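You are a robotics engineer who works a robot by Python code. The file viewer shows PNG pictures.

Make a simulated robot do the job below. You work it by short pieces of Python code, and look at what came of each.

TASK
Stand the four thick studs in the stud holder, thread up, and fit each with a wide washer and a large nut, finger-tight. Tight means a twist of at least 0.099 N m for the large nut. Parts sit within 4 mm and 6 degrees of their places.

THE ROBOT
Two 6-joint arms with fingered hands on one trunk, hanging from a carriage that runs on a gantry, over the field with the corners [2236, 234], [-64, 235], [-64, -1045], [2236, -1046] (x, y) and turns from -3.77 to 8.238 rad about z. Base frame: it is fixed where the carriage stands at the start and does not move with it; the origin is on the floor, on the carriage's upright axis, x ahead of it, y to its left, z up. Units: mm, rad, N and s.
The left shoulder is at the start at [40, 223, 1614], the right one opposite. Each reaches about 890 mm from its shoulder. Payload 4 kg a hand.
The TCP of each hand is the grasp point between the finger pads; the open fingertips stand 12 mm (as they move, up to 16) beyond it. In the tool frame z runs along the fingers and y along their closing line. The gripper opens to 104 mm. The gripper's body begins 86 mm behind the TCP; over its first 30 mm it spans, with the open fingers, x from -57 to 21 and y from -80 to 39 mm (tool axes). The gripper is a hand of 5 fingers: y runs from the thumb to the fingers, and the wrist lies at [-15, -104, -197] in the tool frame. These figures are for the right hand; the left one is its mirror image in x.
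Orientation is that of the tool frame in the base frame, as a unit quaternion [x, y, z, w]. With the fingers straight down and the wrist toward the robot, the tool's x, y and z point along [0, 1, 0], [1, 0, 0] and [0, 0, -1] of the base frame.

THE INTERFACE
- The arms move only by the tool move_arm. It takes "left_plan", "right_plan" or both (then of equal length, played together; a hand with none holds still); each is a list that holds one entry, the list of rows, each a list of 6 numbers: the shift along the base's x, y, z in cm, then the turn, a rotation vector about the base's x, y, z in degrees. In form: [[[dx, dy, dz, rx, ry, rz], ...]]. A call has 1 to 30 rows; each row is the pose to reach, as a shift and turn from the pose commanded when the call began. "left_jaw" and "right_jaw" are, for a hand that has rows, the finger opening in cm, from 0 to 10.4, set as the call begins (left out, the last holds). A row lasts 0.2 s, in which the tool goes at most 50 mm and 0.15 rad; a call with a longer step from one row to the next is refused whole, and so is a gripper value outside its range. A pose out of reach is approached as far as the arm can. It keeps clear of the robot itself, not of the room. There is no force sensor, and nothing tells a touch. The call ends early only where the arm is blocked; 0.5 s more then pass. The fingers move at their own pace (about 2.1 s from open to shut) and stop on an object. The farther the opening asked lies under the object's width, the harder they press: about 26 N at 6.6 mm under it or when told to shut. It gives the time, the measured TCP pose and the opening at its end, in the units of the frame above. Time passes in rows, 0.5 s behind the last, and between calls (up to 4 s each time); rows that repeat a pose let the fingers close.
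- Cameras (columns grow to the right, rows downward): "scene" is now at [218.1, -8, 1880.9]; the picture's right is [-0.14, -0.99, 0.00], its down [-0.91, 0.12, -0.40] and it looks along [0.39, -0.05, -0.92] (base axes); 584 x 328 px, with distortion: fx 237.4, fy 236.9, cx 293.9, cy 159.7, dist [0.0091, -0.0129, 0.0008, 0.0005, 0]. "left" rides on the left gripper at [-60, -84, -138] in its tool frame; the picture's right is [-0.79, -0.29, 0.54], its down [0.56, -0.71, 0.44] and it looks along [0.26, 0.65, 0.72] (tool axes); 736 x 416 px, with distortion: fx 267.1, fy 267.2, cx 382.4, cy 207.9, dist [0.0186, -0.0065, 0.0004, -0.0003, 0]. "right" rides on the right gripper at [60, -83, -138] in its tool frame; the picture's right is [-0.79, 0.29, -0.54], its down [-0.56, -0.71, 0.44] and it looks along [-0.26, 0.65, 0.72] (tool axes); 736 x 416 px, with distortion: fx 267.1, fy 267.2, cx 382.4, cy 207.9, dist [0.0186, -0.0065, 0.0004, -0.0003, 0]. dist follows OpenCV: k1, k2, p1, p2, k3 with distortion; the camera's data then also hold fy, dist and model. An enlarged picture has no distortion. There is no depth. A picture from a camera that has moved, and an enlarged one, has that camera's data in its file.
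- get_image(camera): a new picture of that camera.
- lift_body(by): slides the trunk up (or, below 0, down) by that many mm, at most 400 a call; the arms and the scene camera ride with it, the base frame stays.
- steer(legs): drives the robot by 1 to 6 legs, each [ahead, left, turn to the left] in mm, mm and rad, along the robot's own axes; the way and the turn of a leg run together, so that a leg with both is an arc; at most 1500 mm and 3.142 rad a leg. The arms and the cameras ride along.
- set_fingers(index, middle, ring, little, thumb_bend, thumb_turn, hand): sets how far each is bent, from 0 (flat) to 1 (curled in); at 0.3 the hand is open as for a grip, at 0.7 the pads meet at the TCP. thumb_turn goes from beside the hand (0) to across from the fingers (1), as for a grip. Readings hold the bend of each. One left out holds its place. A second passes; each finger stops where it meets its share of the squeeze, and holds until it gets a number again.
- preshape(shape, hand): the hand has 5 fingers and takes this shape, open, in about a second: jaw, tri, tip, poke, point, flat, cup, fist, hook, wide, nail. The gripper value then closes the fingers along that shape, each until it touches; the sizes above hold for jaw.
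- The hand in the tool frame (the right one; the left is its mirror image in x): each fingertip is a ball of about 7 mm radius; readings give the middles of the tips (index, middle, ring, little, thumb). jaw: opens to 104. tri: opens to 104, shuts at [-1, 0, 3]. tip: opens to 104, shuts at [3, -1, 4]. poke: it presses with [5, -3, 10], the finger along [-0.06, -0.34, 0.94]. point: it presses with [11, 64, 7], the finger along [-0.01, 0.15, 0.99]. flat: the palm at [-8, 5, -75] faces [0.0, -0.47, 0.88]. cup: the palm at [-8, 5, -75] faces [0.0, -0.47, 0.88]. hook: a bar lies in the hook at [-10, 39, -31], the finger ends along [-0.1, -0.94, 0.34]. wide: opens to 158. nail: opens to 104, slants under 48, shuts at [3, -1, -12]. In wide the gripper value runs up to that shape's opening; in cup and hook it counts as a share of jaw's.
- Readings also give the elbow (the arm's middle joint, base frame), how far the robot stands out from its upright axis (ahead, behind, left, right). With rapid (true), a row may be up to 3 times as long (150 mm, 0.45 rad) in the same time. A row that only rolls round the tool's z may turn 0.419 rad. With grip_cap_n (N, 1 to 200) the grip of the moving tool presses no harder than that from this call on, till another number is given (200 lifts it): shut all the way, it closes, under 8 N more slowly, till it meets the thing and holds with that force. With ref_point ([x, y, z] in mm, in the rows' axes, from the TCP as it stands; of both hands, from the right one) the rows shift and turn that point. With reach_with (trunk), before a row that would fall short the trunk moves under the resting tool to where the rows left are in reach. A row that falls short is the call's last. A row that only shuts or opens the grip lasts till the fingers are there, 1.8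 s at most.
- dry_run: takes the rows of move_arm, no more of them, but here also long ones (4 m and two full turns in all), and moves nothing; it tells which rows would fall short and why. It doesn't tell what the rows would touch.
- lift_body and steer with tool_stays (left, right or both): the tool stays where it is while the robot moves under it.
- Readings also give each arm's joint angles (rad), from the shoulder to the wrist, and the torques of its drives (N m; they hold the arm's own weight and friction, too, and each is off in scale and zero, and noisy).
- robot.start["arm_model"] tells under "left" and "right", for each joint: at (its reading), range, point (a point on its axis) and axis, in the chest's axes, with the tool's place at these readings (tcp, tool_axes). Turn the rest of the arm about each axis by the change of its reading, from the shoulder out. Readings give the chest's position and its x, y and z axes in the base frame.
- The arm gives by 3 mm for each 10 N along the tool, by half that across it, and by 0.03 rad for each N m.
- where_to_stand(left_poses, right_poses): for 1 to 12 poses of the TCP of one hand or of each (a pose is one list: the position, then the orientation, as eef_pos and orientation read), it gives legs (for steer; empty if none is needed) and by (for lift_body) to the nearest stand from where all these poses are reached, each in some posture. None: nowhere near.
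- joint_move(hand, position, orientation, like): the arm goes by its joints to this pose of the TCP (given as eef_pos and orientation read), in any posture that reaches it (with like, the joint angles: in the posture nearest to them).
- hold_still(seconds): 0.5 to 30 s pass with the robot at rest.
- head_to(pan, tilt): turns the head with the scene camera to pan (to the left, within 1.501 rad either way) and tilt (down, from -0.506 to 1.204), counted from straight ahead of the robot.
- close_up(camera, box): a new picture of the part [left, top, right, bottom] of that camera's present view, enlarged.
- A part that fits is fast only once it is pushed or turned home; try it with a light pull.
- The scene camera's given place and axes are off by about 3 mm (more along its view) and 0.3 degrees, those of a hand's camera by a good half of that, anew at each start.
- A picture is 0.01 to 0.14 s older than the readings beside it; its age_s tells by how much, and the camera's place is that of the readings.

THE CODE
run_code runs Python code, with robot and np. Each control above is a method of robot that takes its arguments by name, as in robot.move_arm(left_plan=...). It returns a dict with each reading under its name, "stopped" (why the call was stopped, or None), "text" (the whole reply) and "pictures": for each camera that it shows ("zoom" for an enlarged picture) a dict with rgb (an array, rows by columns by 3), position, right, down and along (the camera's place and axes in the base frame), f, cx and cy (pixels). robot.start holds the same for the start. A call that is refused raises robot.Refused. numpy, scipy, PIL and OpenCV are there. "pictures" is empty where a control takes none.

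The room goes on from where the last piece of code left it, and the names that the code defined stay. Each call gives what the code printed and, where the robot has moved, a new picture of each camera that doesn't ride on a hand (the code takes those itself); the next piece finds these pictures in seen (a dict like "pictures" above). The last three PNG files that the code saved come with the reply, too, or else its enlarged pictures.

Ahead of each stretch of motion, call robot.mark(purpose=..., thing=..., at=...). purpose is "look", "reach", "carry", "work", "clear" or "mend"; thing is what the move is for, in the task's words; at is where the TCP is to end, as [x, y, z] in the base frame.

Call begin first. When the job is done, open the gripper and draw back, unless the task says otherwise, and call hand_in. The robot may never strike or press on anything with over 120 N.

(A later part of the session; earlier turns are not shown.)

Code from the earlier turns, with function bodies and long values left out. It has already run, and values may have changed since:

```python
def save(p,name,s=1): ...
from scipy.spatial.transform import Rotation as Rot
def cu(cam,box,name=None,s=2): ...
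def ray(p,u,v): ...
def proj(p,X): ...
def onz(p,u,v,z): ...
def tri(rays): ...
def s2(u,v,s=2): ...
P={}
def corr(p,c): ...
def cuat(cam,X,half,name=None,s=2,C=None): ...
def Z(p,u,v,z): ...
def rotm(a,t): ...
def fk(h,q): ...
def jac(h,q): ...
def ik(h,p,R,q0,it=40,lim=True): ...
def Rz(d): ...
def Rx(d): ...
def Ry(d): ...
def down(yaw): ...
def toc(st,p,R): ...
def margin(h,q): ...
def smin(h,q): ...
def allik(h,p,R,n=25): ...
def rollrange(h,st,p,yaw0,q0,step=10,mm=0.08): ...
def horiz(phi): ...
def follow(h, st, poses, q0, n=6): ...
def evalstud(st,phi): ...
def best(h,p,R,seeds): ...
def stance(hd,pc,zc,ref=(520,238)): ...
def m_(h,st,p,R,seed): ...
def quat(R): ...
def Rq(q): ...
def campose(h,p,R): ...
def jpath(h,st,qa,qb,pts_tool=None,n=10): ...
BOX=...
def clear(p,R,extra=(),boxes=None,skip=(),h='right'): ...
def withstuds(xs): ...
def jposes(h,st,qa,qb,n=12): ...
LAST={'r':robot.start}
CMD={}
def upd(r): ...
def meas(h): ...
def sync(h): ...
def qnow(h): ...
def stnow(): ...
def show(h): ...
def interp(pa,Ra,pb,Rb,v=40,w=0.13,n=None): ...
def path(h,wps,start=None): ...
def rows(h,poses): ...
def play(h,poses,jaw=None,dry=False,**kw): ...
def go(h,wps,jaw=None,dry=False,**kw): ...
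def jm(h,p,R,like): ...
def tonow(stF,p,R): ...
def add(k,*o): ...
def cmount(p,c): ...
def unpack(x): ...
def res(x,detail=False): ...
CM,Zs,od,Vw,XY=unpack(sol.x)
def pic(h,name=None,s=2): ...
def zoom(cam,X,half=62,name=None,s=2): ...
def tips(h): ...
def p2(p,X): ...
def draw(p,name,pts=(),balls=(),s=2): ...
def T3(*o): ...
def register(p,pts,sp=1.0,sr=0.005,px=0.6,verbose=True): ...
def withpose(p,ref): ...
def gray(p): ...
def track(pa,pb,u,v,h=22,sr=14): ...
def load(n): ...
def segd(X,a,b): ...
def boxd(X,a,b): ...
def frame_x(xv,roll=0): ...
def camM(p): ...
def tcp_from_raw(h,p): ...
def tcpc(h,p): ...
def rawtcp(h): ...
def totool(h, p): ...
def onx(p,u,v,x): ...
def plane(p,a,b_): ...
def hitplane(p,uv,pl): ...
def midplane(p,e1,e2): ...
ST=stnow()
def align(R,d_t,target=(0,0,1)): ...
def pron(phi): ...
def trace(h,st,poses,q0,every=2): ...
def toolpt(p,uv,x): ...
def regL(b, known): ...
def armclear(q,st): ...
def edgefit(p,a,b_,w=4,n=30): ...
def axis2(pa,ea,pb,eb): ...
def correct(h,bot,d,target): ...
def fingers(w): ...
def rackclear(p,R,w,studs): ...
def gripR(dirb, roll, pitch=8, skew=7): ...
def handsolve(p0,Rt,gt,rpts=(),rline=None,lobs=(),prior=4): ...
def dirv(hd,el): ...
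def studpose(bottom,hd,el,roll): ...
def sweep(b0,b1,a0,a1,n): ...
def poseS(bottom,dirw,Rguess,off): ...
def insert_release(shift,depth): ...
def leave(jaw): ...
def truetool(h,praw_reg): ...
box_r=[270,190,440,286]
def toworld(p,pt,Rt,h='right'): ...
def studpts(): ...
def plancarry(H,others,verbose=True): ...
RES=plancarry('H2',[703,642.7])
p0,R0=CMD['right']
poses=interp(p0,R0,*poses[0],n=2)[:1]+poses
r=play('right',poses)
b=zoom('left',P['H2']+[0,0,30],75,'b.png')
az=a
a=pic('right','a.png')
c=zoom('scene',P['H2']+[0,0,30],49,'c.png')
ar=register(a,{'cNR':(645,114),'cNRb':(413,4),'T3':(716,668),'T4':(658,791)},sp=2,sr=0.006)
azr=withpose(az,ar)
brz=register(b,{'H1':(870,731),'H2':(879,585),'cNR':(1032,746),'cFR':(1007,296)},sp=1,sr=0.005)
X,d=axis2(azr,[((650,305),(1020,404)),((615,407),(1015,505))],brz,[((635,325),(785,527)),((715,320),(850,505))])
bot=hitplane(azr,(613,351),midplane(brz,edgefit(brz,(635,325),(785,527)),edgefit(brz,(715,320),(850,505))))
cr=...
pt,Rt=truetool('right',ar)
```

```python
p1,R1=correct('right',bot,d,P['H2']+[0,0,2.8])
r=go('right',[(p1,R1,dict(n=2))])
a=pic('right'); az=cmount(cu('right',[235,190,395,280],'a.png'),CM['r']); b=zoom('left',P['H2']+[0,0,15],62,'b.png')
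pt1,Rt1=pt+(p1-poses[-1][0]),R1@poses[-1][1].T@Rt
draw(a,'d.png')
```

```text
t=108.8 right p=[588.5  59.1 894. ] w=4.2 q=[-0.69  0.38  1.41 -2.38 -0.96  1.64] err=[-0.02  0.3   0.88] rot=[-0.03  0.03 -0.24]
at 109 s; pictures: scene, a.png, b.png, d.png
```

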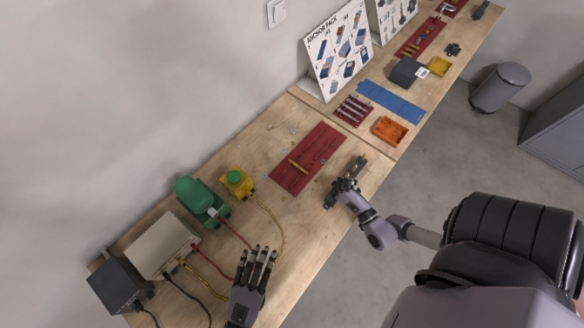

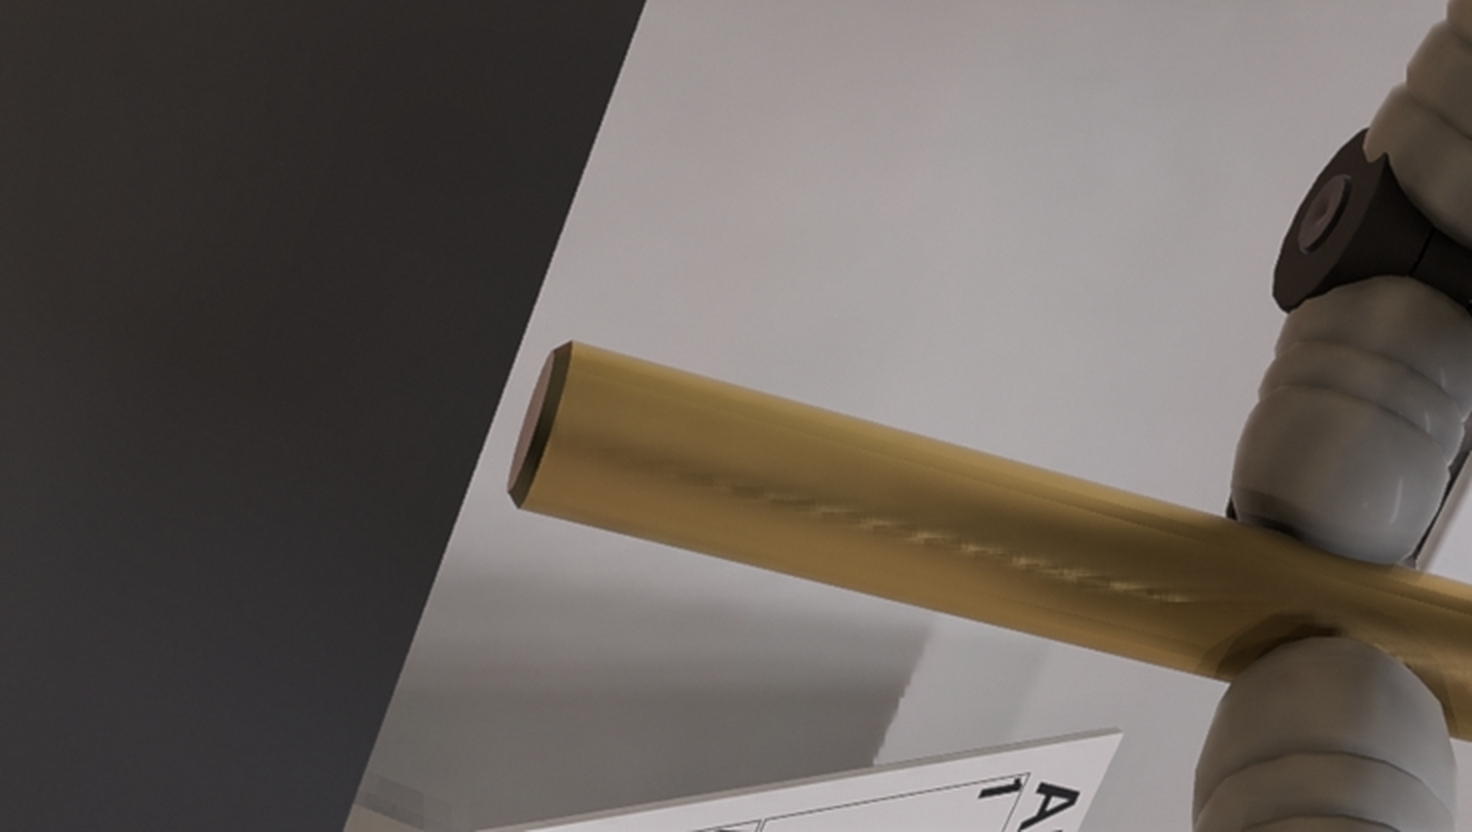

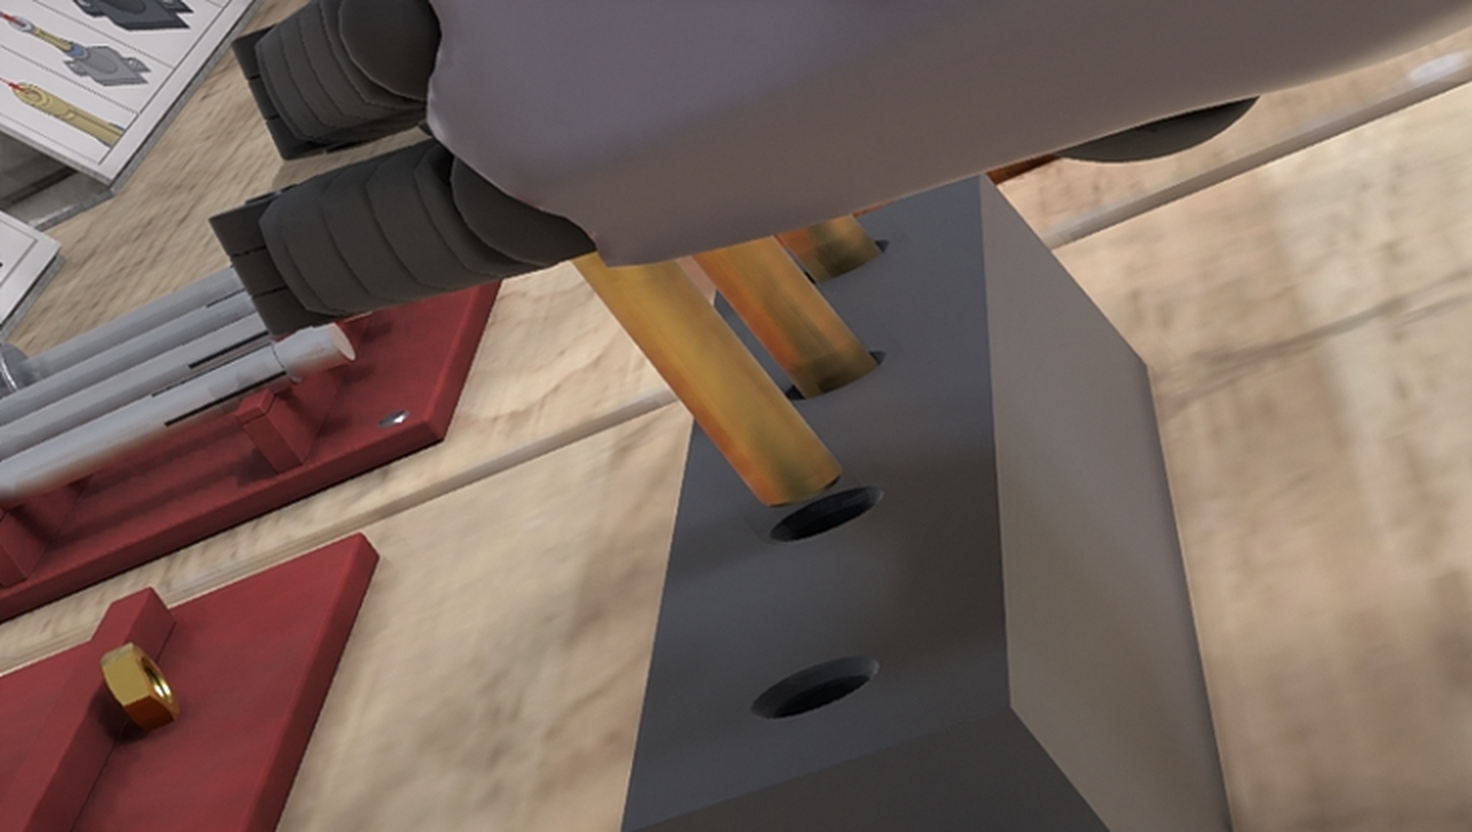

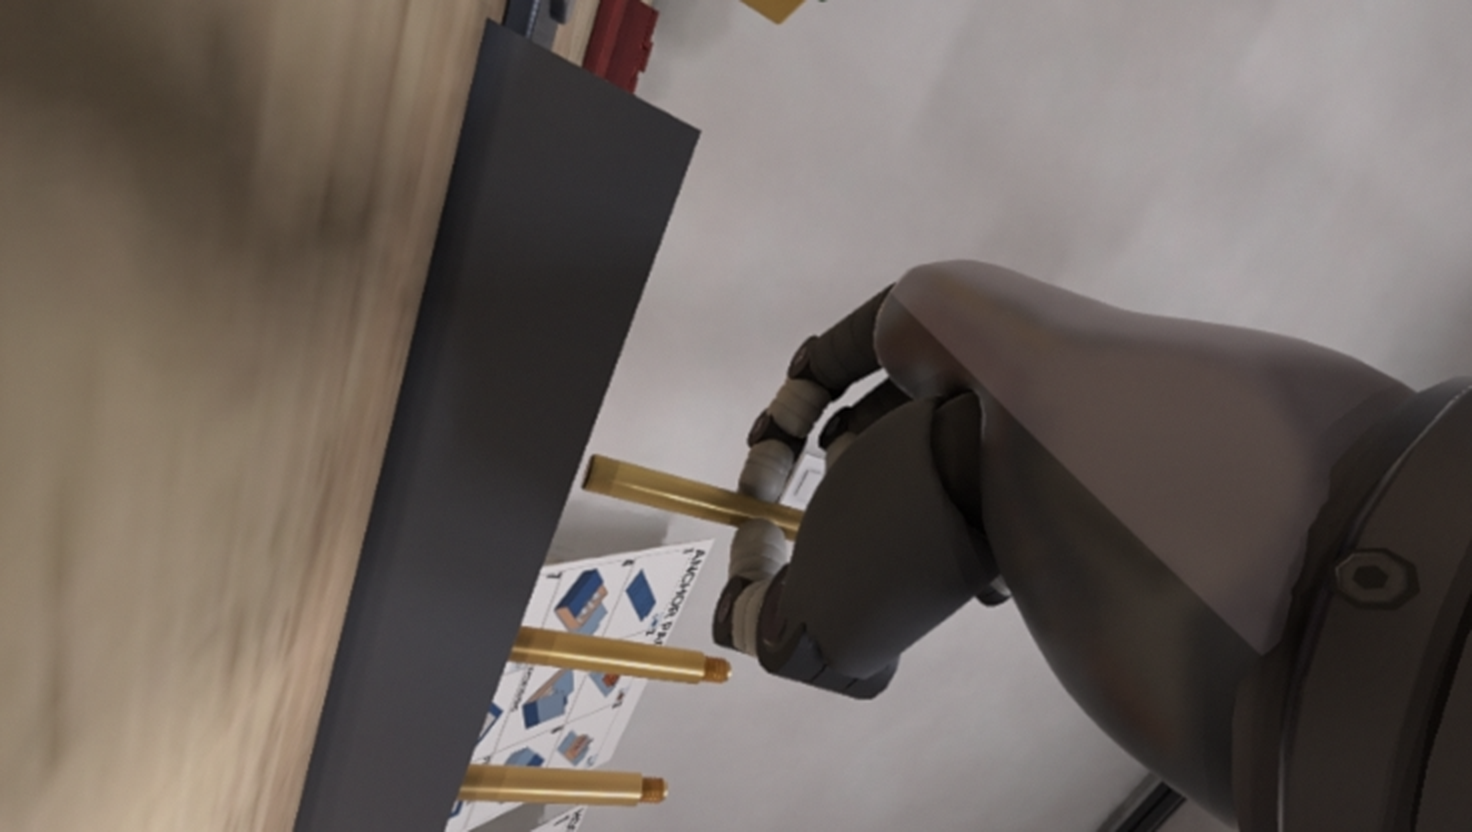

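```python
ar=register(a,{'cNR':(700,130),'cNRb':(487,19),'T3':(729,670),'T4':(666,791)},sp=2,sr=0.006)
azr=withpose(az,ar)
brz=register(b,{'H1':(815,688),'H2':(826,515),'cNR':(1011,707),'cFR':(983,174)},sp=1,sr=0.005)
eb=[((585,275),(755,494)),((690,272),(836,462))]
X,d=axis2(azr,[((600,348),(1200,511)),((550,516),(1200,676))],brz,eb)
bot=hitplane(azr,(535,420),midplane(brz,*[edgefit(brz,*e) for e in eb])); print(bot,np.degrees(d[:2]))
pt,Rt=truetool('right',ar); print(pt-CMD['right'][0])
p0,R0=CMD['right']
for ang in (0,10,20):
    for dep in (20,26,31):
        ax=np.r_[P['H2'][:2],0]; pp=ax+Rz(ang)@(pt-ax)-[0,0,dep]; RR=Rz(ang)@Rt
        print(ang,dep,clear(pp,RR,boxes=withstuds([703,642.7])),(pp+RR@[60,-83,-138]).round(), trace('right',ST,interp(p0,R0,pp,RR,n=5),qnow('right'),0)[:3])
```

```text
reg [ 2.24 -2.49 -0.77 -0.23  0.21  0.26] res px [ 0.4  0.3 -0.3 -0.2 -0.3  0.3  0.1 -0.4]
reg [-0.87  1.13 -1.09 -0.3  -0.24  0.07] res px [-0.2  0.1  0.9  0.8 -0.4 -0.1 -0.3 -0.9]
[582.34  52.77 838.08] [0.41 0.3 ]
[ 1.65 -0.81 -2.1 ]
0 20 (-2.6, 'table', (np.float64(60.0), np.float64(-83.0), np.float64(-138.0))) [509. -78. 805.] (0.43, np.float64(0.354), np.float64(0.02))
0 26 (-3.6, 'table', (np.float64(60.0), np.float64(-83.0), np.float64(-138.0))) [509. -78. 799.] (0.42, np.float64(0.351), np.float64(0.02))
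0 31 (-3.6, 'table', (np.float64(60.0), np.float64(-83.0), np.float64(-138.0))) [509. -78. 794.] (0.41, np.float64(0.347), np.float64(0.03))
10 20 (7.8, 'table', (np.float64(60.0), np.float64(-83.0), np.float64(-138.0))) [533. -89. 805.] (0.29, np.float64(0.347), np.float64(0.05))
10 26 (7.2, 'table', (np.float64(60.0), np.float64(-83.0), np.float64(-138.0))) [533. -89. 799.] (0.27, np.float64(0.343), np.float64(0.05))
10 31 (7.2, 'table', (np.float64(60.0), np.float64(-83.0), np.float64(-138.0))) [533. -89. 794.] (0.26, np.float64(0.34), np.float64(0.05))
20 20 (14.2, 'table', (np.float64(60.0), np.float64(-83.0), np.float64(-138.0))) [558. -96. 805.] (0.14, np.float64(0.337), np.float64(0.08))
20 26 (13.6, 'table', (np.float64(60.0), np.float64(-83.0), np.float64(-138.0))) [558. -96. 799.] (0.12, np.float64(0.332), np.float64(0.08))
20 31 (9.3, 'holder', (np.float64(0.0), np.float64(-36.0), np.float64(-20.0))) [558. -96. 794.] (0.11, np.float64(0.328), np.float64(0.09))
at 109 s; pictures: none, as the robot has not moved
```

```python
robot.mark(purpose='carry',thing='thick stud into the stud holder',at=[587,60,863])
def about(axpt,ang,p,R,dz=0):
    ax=np.r_[np.array(axpt)[:2],0]; return ax+Rz(ang)@(p-ax)+[0,0,dz],Rz(ang)@R
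p0,R0=CMD['right']; offt=pt-p0
axc=bot-offt; sh=np.array([0.25,-0.1,0])
poses=[(p0+sh-[0,0,3],R0),(p0+sh-[0,0,7],R0)]+[about(axc+sh,12*k/4,p0+sh,R0,-7-23*k/4) for k in range(1,5)]
r=play('right',poses); print(r['right_fingertips'])
a=pic('right','a.png'); c=zoom('scene',P['H2']+[0,0,30],49,'c.png')
```

```text
t=110.5 right p=[586.9  60.5 862. ] w=3.6 q=[-0.64  0.45  1.25 -2.63 -1.02  1.92] err=[-0.62  0.29 -1.12] rot=[0.02 0.17 0.11]
[[6.5, 6.8, -11.5], [-9.9, -2.5, -55.7], [-27.5, -5.1, -64.1], [-43.0, -7.8, -69.7], [-0.4, -13.2, -12.9]]
at 110 s; pictures: scene, a.png, c.png
```

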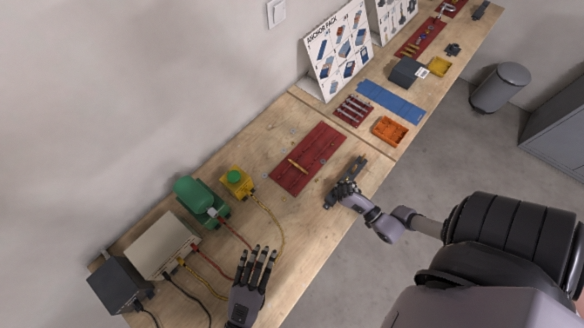

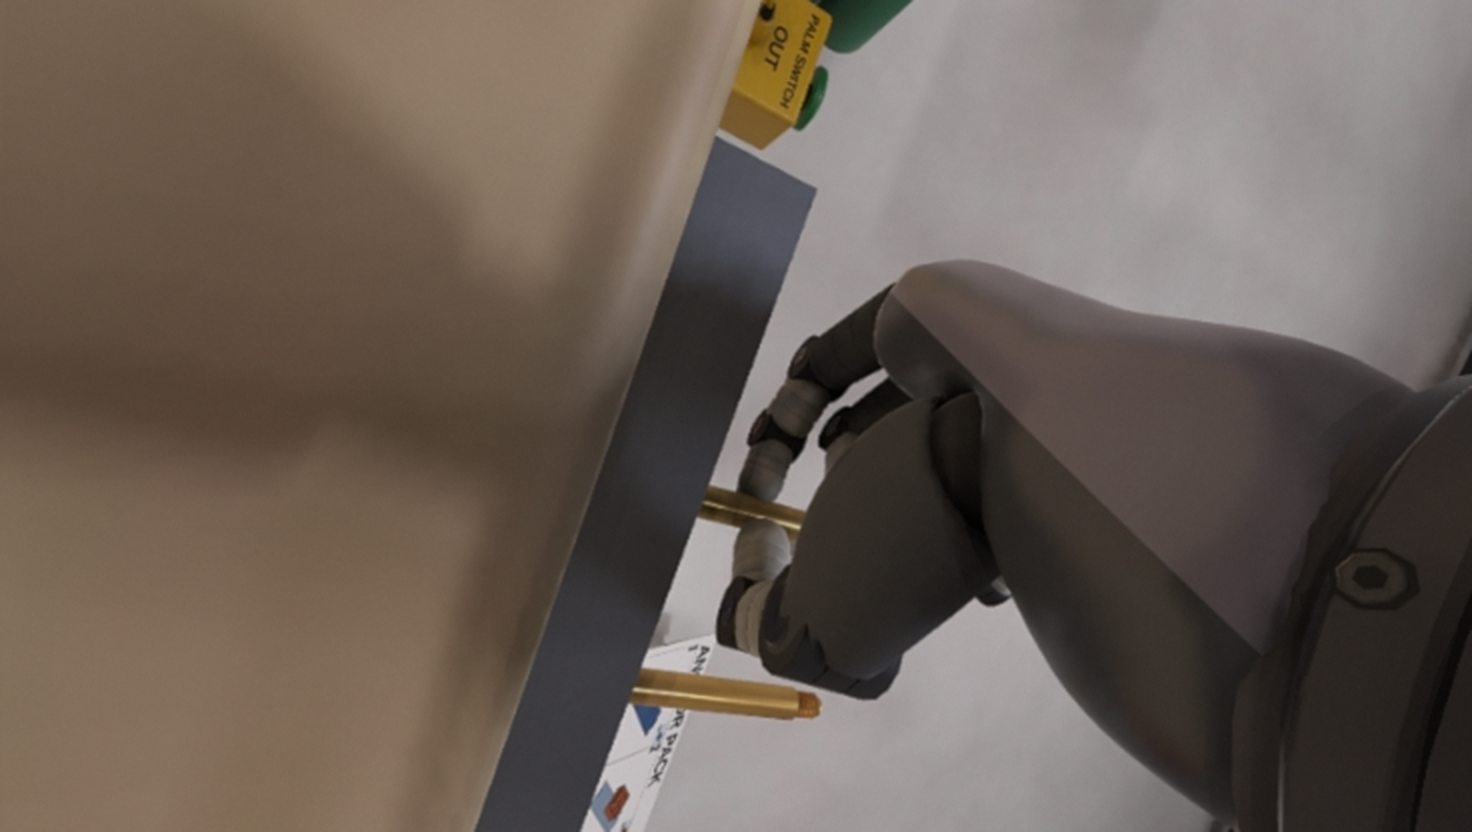

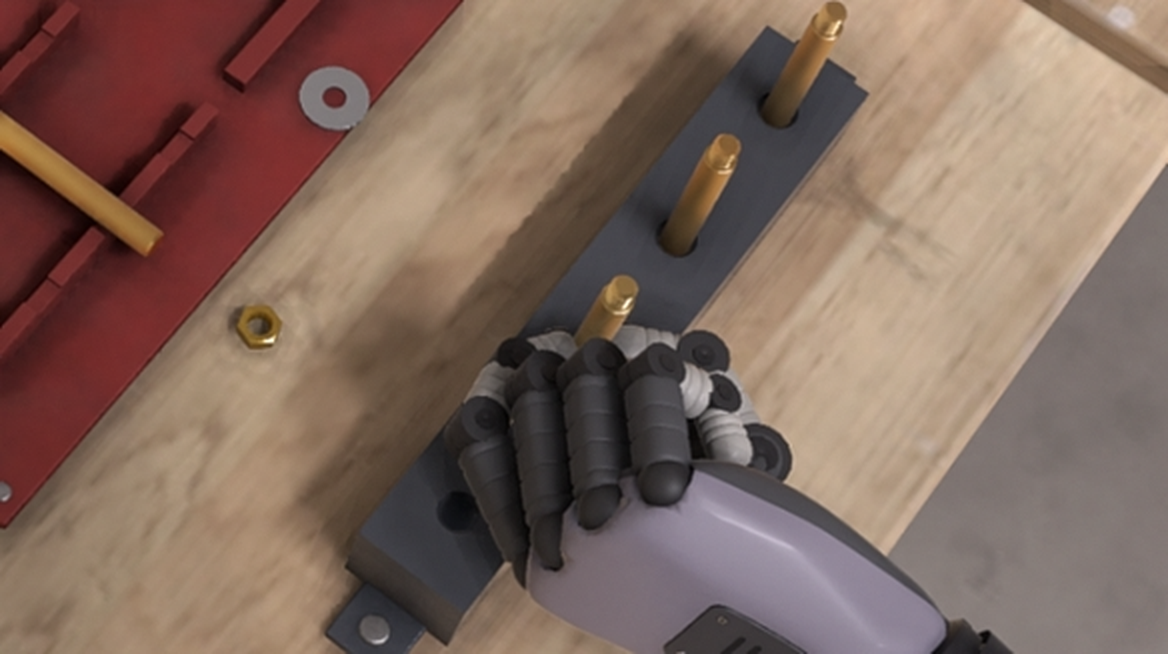

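```python
S3b=P['S3b'].copy(); d3=P['S3t']-P['S3b']; d3[2]=0; d3/=np.linalg.norm(d3)
Rg=gripR(-d3,0,6,17); G=S3b+48.5*d3; PIN=np.array([3.8,-1.8,-11]); pg=G-Rg@PIN
print(pg, rackclear(pg,Rg,20,{}))
offc=np.array([1.9,1.0,-1.7])
lv,pl=leave(20); best_=[]
for hd,el,roll in [(15,55,20),(15,55,0),(0,55,0),(30,55,20),(15,45,20),(30,45,20)]:
  for pv in ([545,60,935],[535,70,930],[550,40,935],[530,50,925]):
    Rv=gripR(-dirv(hd,el),roll,7,18)
    poses=path('right',lv+[(np.array(pv,float),Rv,dict(w=0.145)),(pg-offc+[0,0,17],Rg,dict(w=0.145))])
    t=trace('right',ST,poses,qnow('right'),0)
    if t[0]<0: continue
    cl=min(clear(p,R,boxes=withstuds([703,642.7,582.6]),skip=('table',)) for p,R in poses[3:-2])
    ct=min(clear(p,R,boxes={'table':BOX['table']}) for p,R in poses[:-2])
    best_.append((len(poses),t[:3],cl[:2],ct[0],hd,el,roll,pv,poses))
for x in best_: print(x[:8])
```

```text
[537.6  234.99 808.33] {'plate': (6.3, 'inail'), 'railN': (12.4, 'tIP'), 'railF': (12.9, 'iDIP')}
(24, (0.23, np.float64(0.273), np.float64(0.25)), (20.1, 'rack'), 7.4, 15, 55, 20, [545, 60, 935])
(24, (0.23, np.float64(0.273), np.float64(0.25)), (19.3, 'rack'), 7.4, 15, 55, 20, [535, 70, 930])
(24, (0.23, np.float64(0.275), np.float64(0.24)), (20.1, 'rack'), 7.4, 15, 55, 20, [550, 40, 935])
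(24, (0.21, np.float64(0.275), np.float64(0.24)), (18.5, 'rack'), 7.4, 15, 55, 20, [530, 50, 925])
(20, (0.23, np.float64(0.183), np.float64(0.34)), (23.3, 'rack'), 7.4, 15, 55, 0, [545, 60, 935])
(20, (0.23, np.float64(0.182), np.float64(0.35)), (22.4, 'rack'), 7.4, 15, 55, 0, [535, 70, 930])
(20, (0.23, np.float64(0.178), np.float64(0.34)), (21.6, 'stud582'), 7.4, 15, 55, 0, [550, 40, 935])
(20, (0.23, np.float64(0.171), np.float64(0.37)), (21.5, 'rack'), 7.4, 15, 55, 0, [530, 50, 925])
(24, (0.23, np.float64(0.259), np.float64(0.24)), (20.4, 'rack'), 7.4, 0, 55, 0, [545, 60, 935])
(24, (0.23, np.float64(0.257), np.float64(0.25)), (19.6, 'rack'), 7.4, 0, 55, 0, [535, 70, 930])
(24, (0.23, np.float64(0.25), np.float64(0.25)), (20.4, 'rack'), 7.4, 0, 55, 0, [550, 40, 935])
(24, (0.23, np.float64(0.242), np.float64(0.26)), (18.8, 'rack'), 7.4, 0, 55, 0, [530, 50, 925])
(21, (0.23, np.float64(0.221), np.float64(0.33)), (22.9, 'rack'), 7.4, 30, 55, 20, [545, 60, 935])
(21, (0.23, np.float64(0.219), np.float64(0.33)), (22.0, 'rack'), 7.4, 30, 55, 20, [535, 70, 930])
(21, (0.23, np.float64(0.224), np.float64(0.31)), (22.9, 'rack'), 7.4, 30, 55, 20, [550, 40, 935])
(21, (0.23, np.float64(0.22), np.float64(0.31)), (21.1, 'rack'), 7.4, 30, 55, 20, [530, 50, 925])
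(24, (0.23, np.float64(0.236), np.float64(0.29)), (21.6, 'rack'), 7.4, 15, 45, 20, [545, 60, 935])
(24, (0.23, np.float64(0.235), np.float64(0.29)), (20.8, 'rack'), 7.4, 15, 45, 20, [535, 70, 930])
(24, (0.23, np.float64(0.239), np.float64(0.27)), (21.6, 'rack'), 7.4, 15, 45, 20, [550, 40, 935])
(24, (0.23, np.float64(0.237), np.float64(0.27)), (19.9, 'rack'), 7.4, 15, 45, 20, [530, 50, 925])
(21, (0.23, np.float64(0.19), np.float64(0.38)), (23.3, 'stud582'), 7.4, 30, 45, 20, [545, 60, 935])
(21, (0.23, np.float64(0.187), np.float64(0.39)), (23.2, 'stud582'), 7.4, 30, 45, 20, [535, 70, 930])
(21, (0.23, np.float64(0.192), np.float64(0.36)), (24.7, 'stud582'), 7.4, 30, 45, 20, [550, 40, 935])
(21, (0.23, np.float64(0.186), np.float64(0.37)), (23.0, 'rack'), 7.4, 30, 45, 20, [530, 50, 925])
at 110 s; pictures: none, as the robot has not moved
```

```python
poses=[x for x in best_ if x[4:8]==(30,55,20,[545,60,935])][0][8]
robot.mark(purpose='clear',thing='thick stud in the stud holder',at=poses[2][0].round().tolist())
r=play('right',poses[:3],jaw=20)
c=zoom('scene',P['H2']+[0,0,30],49,'c.png')
robot.mark(purpose='reach',thing='last thick stud',at=pg.round().tolist())
r=play('right',poses[3:])
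print(r['right_fingertips'])
a=pic('right','a.png'); b=zoom('left',G+[0,0,8],90,'b.png')
```

```text
t=112.6 right p=[562.8  34.6 881.4] w=20.5 q=[-0.74  0.43  1.37 -2.6  -1.01  1.85] err=[-1.92 -0.39  0.28] rot=[-0.1   0.21  0.02]
t=116.7 right p=[535.4 233.1 827.2] w=20.5 q=[ 0.26  0.46  1.22  1.06 -1.51 -1.41] err=[-0.3  -0.89  0.17] rot=[-0.08 -0.07  0.27]
[[6.5, 15.8, -12.2], [-10.1, -4.9, -47.2], [-26.1, -6.8, -55.1], [-42.2, -10.2, -61.8], [0.5, -18.6, -13.0]]
at 117 s; pictures: scene, c.png, a.png, b.png
```

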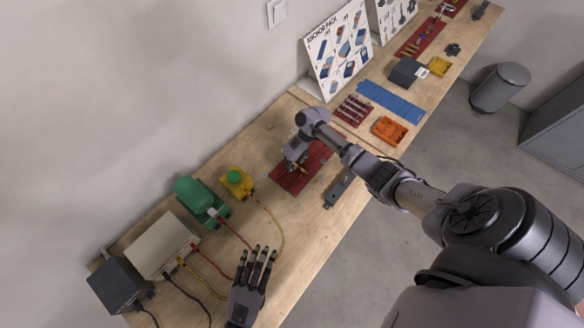

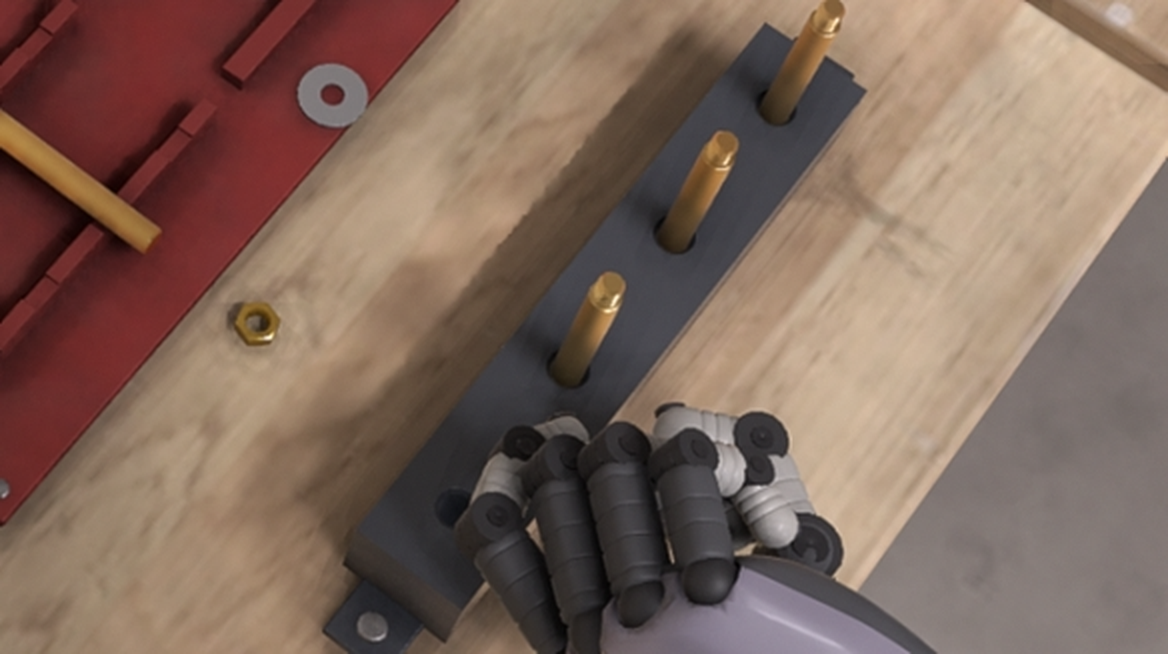

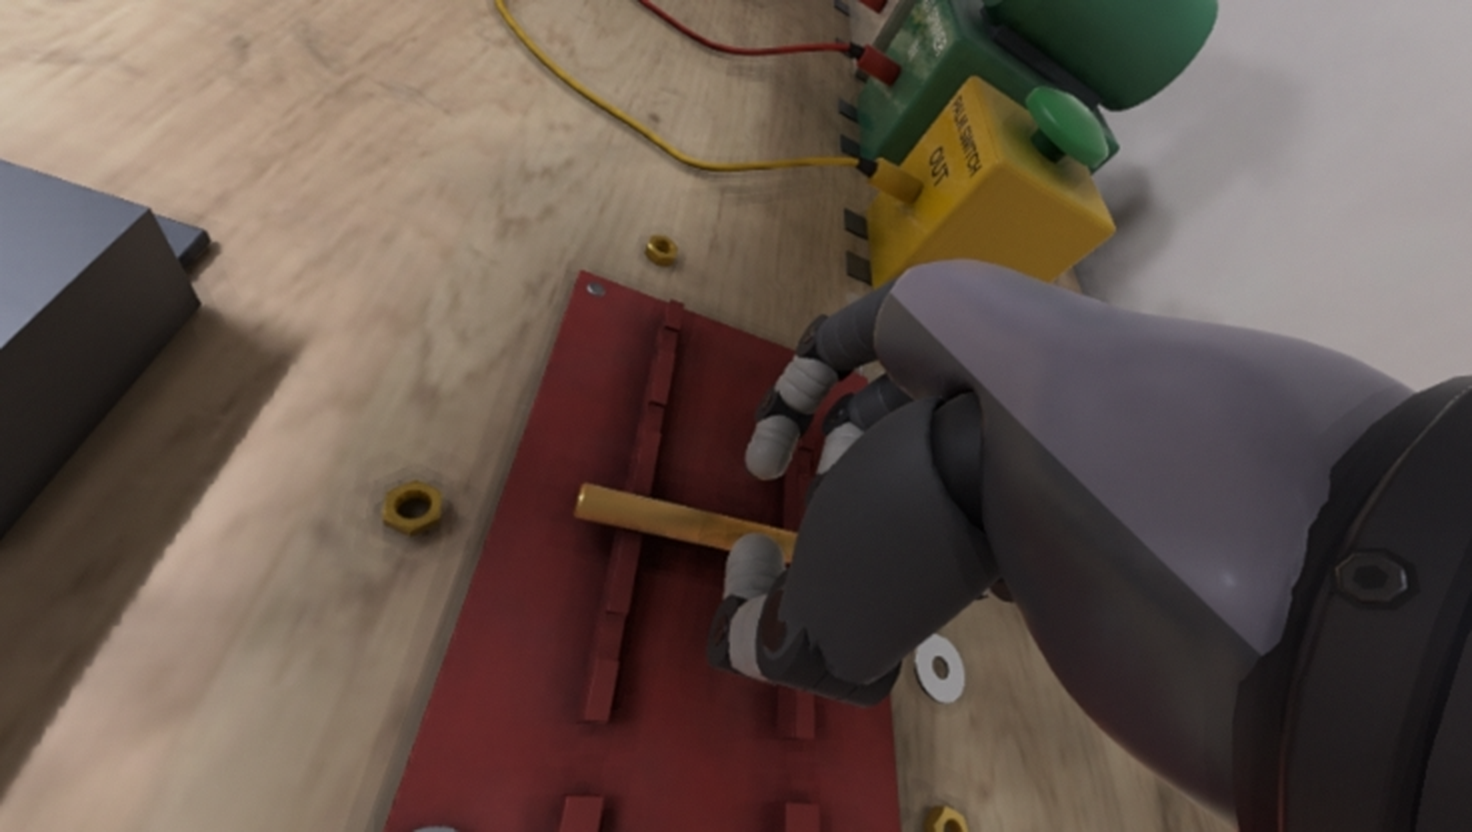

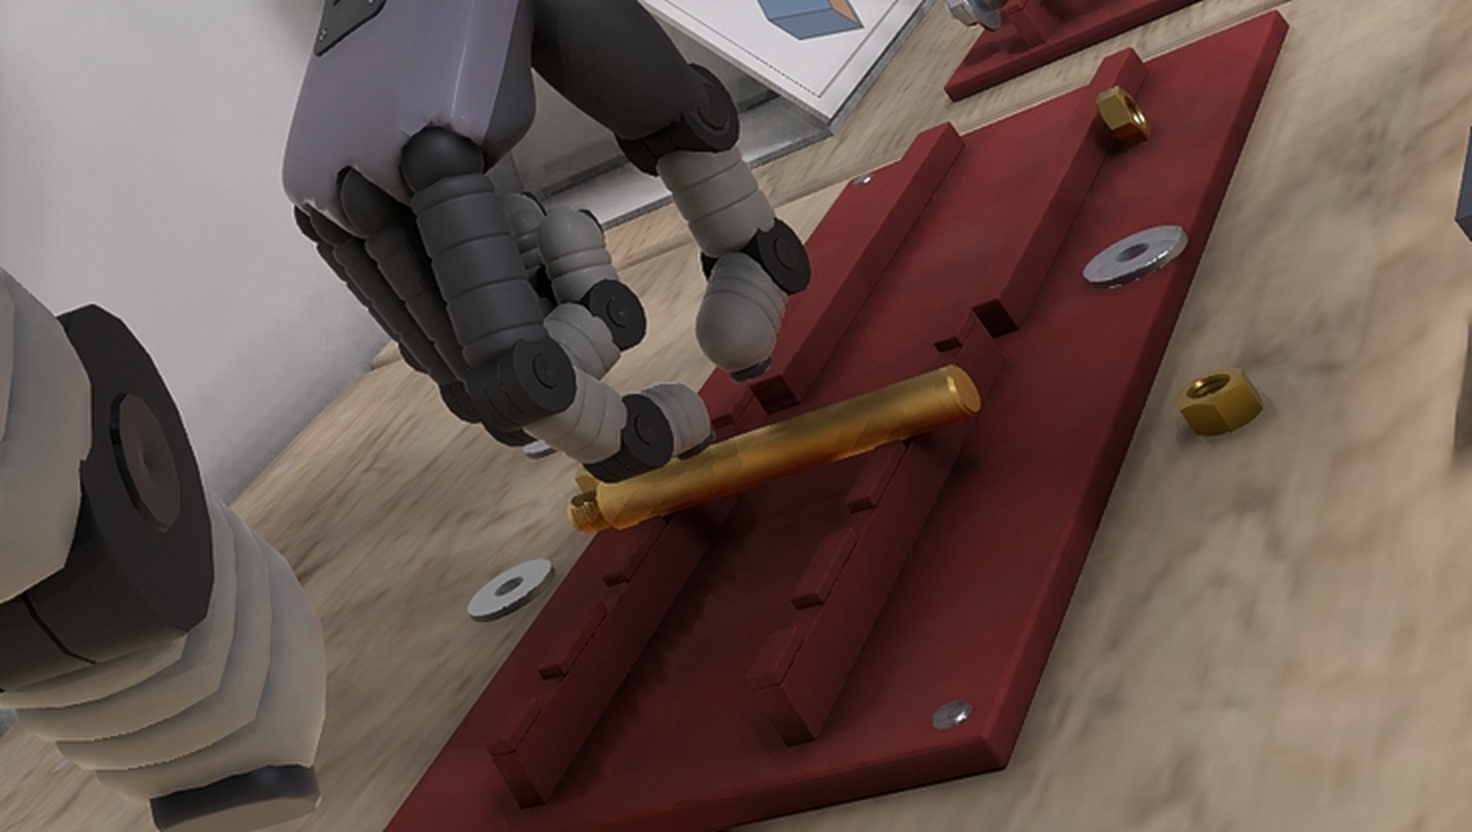

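```python
ar=register(a,{'rivN':(596,289),'N1':(661,244),'N2':(413,502),'cNL':(150,209),'cNLb':(201,303),'W2':(940,668),'S3b':(581,502),'pNR':(582,270)},sp=3,sr=0.008)
pt,Rt=truetool('right',ar); print(pt-CMD['right'][0], np.degrees(Rot.from_matrix(Rt@CMD['right'][1].T).as_rotvec()))
ft=np.array(LAST['r']['right_fingertips'])
br=register(b,{'rivN':(952,714),'W2':(510,588),'W4':(1135,252),'S3b':(962,391),'rivF':(863,180)},sp=2,sr=0.008)
draw(br,'e.png',pts=[S3b+d3*s for s in range(0,101,10)],balls=[(pt+Rt@ft[0],7),(pt+Rt@ft[4],7)])
print('stud in tool', Rt.T@(G-pt), Rt.T@d3)
```

```text
reg [ 3.31  3.06 -0.14 -0.01 -0.36  0.16] res px [ 0.3 -0.   1.5  0.8  0.3  1.5 -0.5 -0.5  0.2  0.6 -0.6 -0.2 -0.2 -1.7 -0.4 -0. ]
[2.47 0.71 0.56] [-0.17 -0.36  0.49]
reg [ 1.31  0.67  0.31 -0.16 -0.05  0.08] res px [ 0.2  0.2  0.   0.1 -0.8  0.8  0.2 -1.   0.5 -0.2]
stud in tool [ 1.77 -0.5   8.13] [-0.95  0.28 -0.11]
at 117 s; pictures: e.png
```

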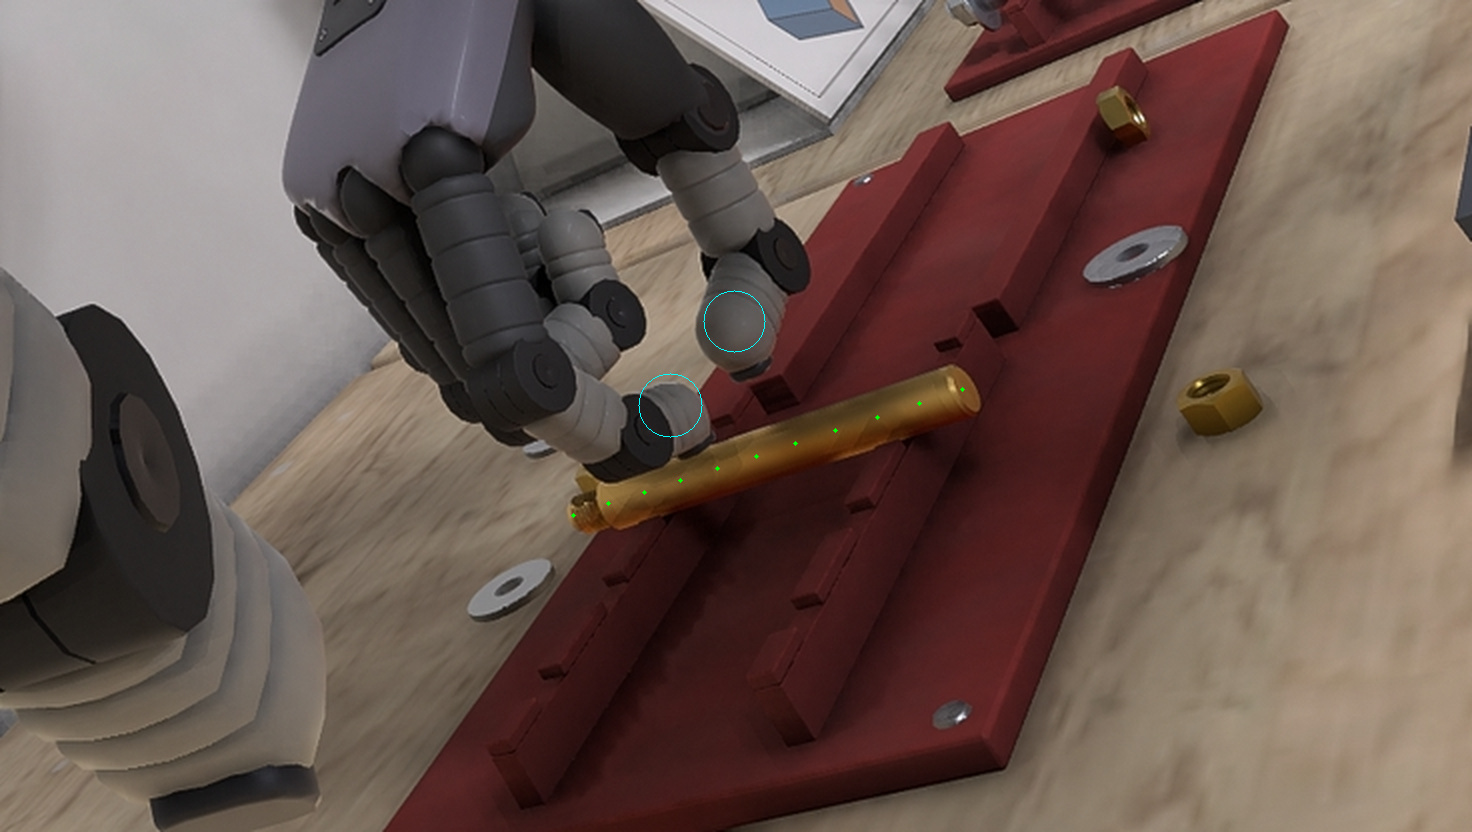

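```python
p0,R0=CMD['right']; sh=Rt@np.array([-1.9,0.4,17.5]); print(sh)
r=go('right',[(p0+sh,None,dict(n=3))])
a=cmount(cu('right',box_r,'a.png'),CM['r']); b=zoom('left',G+[0,0,3],62,'b.png')
```

```text
[  0.28   0.04 -17.61]
t=117.7 right p=[534.5 234.3 809. ] w=20.5 q=[ 0.29  0.43  1.12  1.04 -1.48 -1.47] err=[-1.49  0.27 -0.42] rot=[ 0.18 -0.03  0.11]
at 118 s; pictures: scene, a.png, b.png
```

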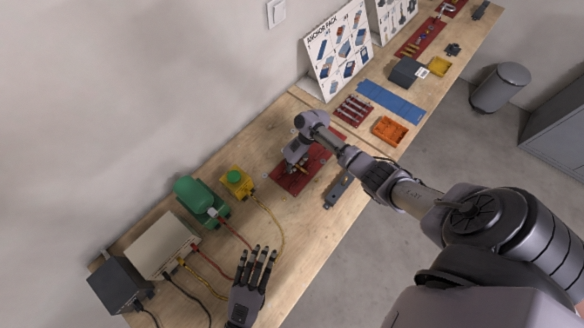

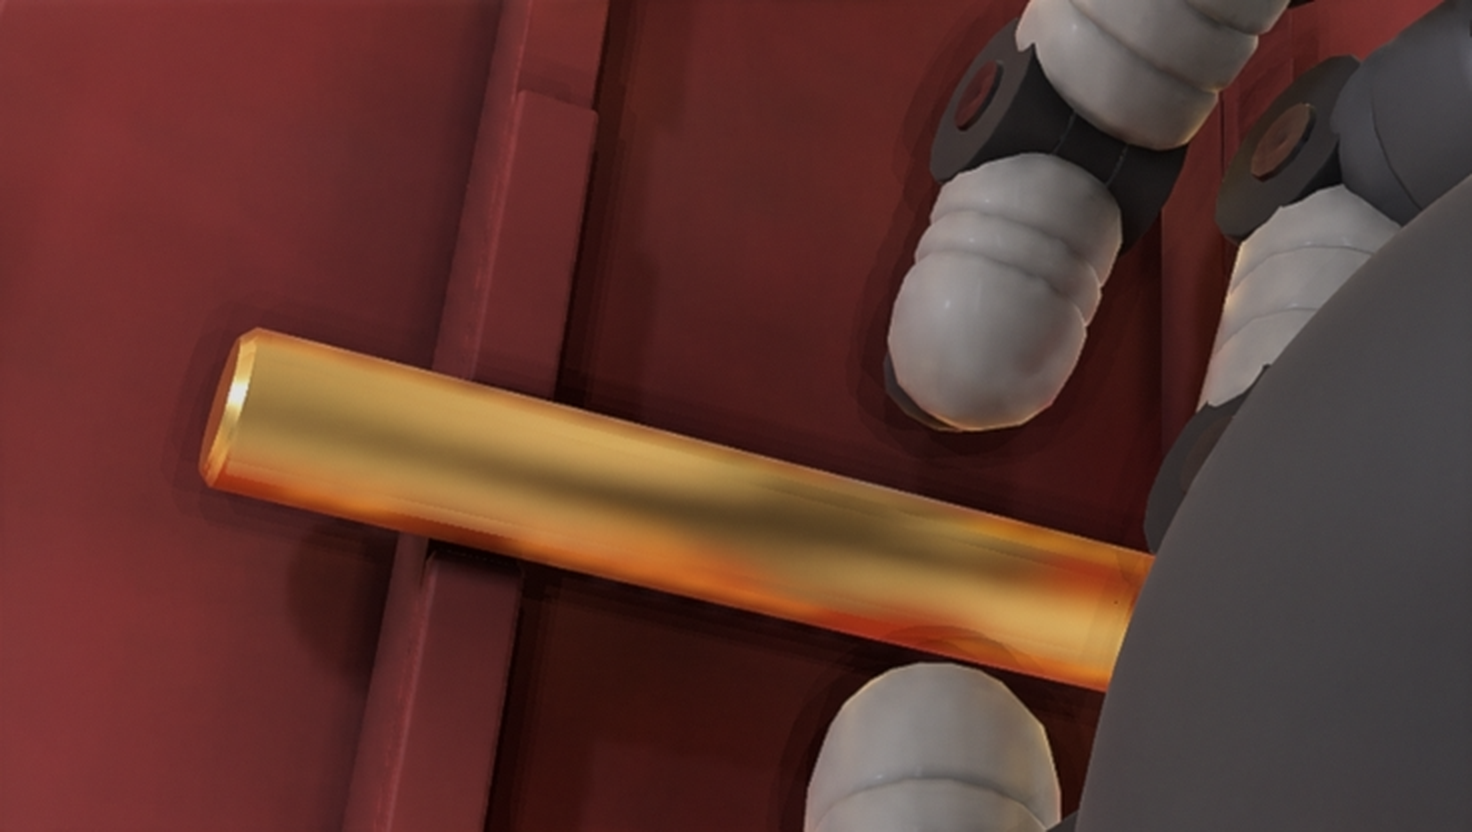

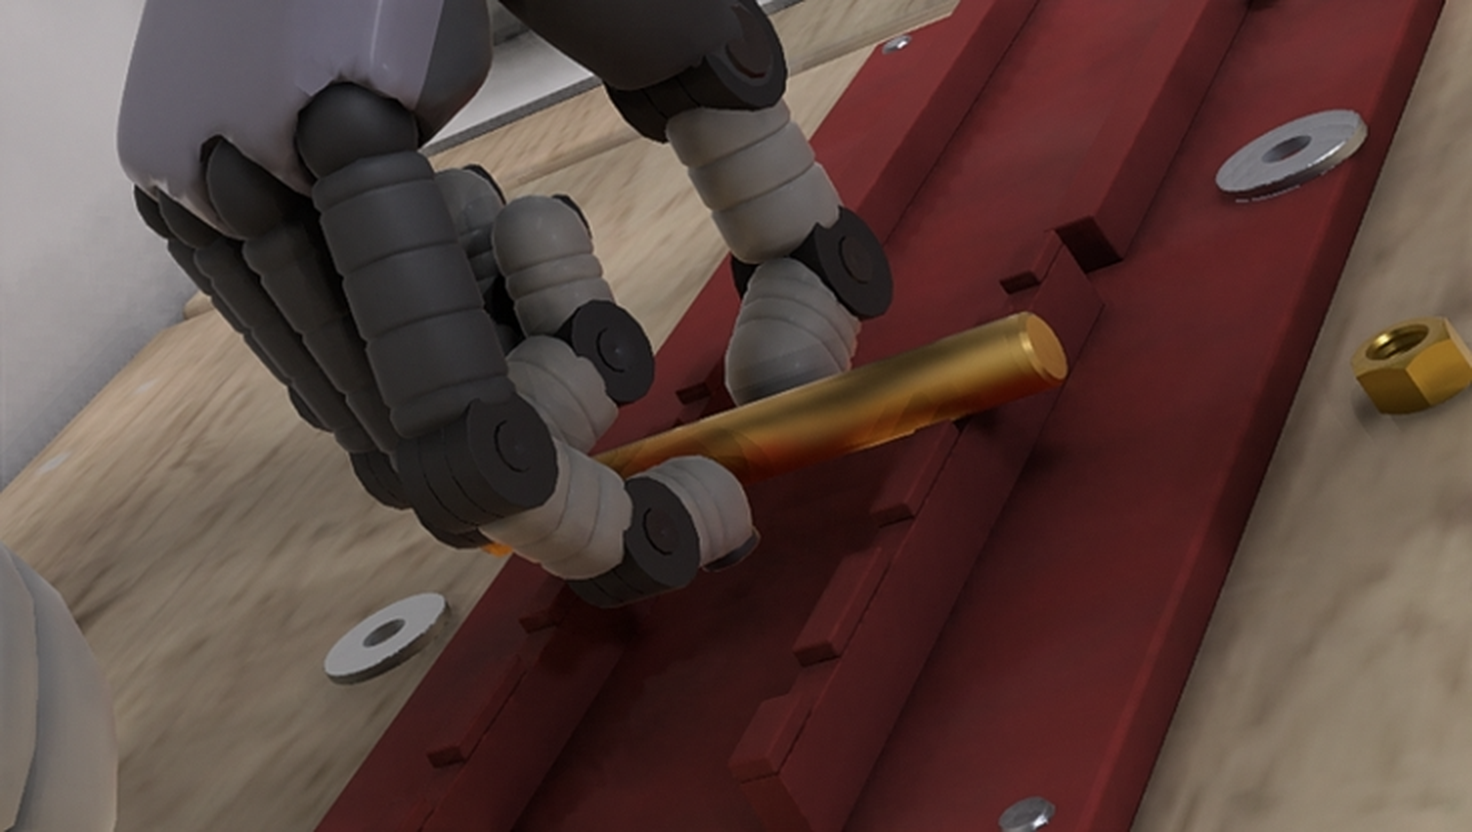

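```python
p0,R0=CMD['right']
r=play('right',[(p0,R0)],jaw=0,grip_cap_n=4.5)
a0=cmount(cu('right',box_r),CM['r'])
robot.mark(purpose='carry',thing='thick stud to the stud holder',at=[528,58,900])
r=go('right',[(p0+[0,0,4],None,dict(n=1)),(p0+[0,0,18],None,dict(n=2))])
print(r['right_fingertips'])
a=cmount(cu('right',box_r,'a.png'),CM['r']); b=zoom('left',G+[0,0,12],68,'b.png')
```

```text
t=119.2 right p=[534.6 234.1 808.8] w=5.9 q=[ 0.29  0.43  1.12  1.04 -1.48 -1.47] err=[-1.39  0.07 -0.62] rot=[ 0.08 -0.1   0.11]
t=120.3 right p=[535.  235.8 826.8] w=5.7 q=[ 0.27  0.45  1.21  1.06 -1.51 -1.42] err=[-0.99  1.77 -0.62] rot=[ 0.08 -0.1   0.11]
[[6.2, 6.0, -11.9], [-10.1, -2.9, -55.9], [-26.6, -6.0, -63.3], [-42.2, -9.4, -67.8], [-0.4, -12.9, -14.0]]
at 120 s; pictures: scene, a.png, b.png
```

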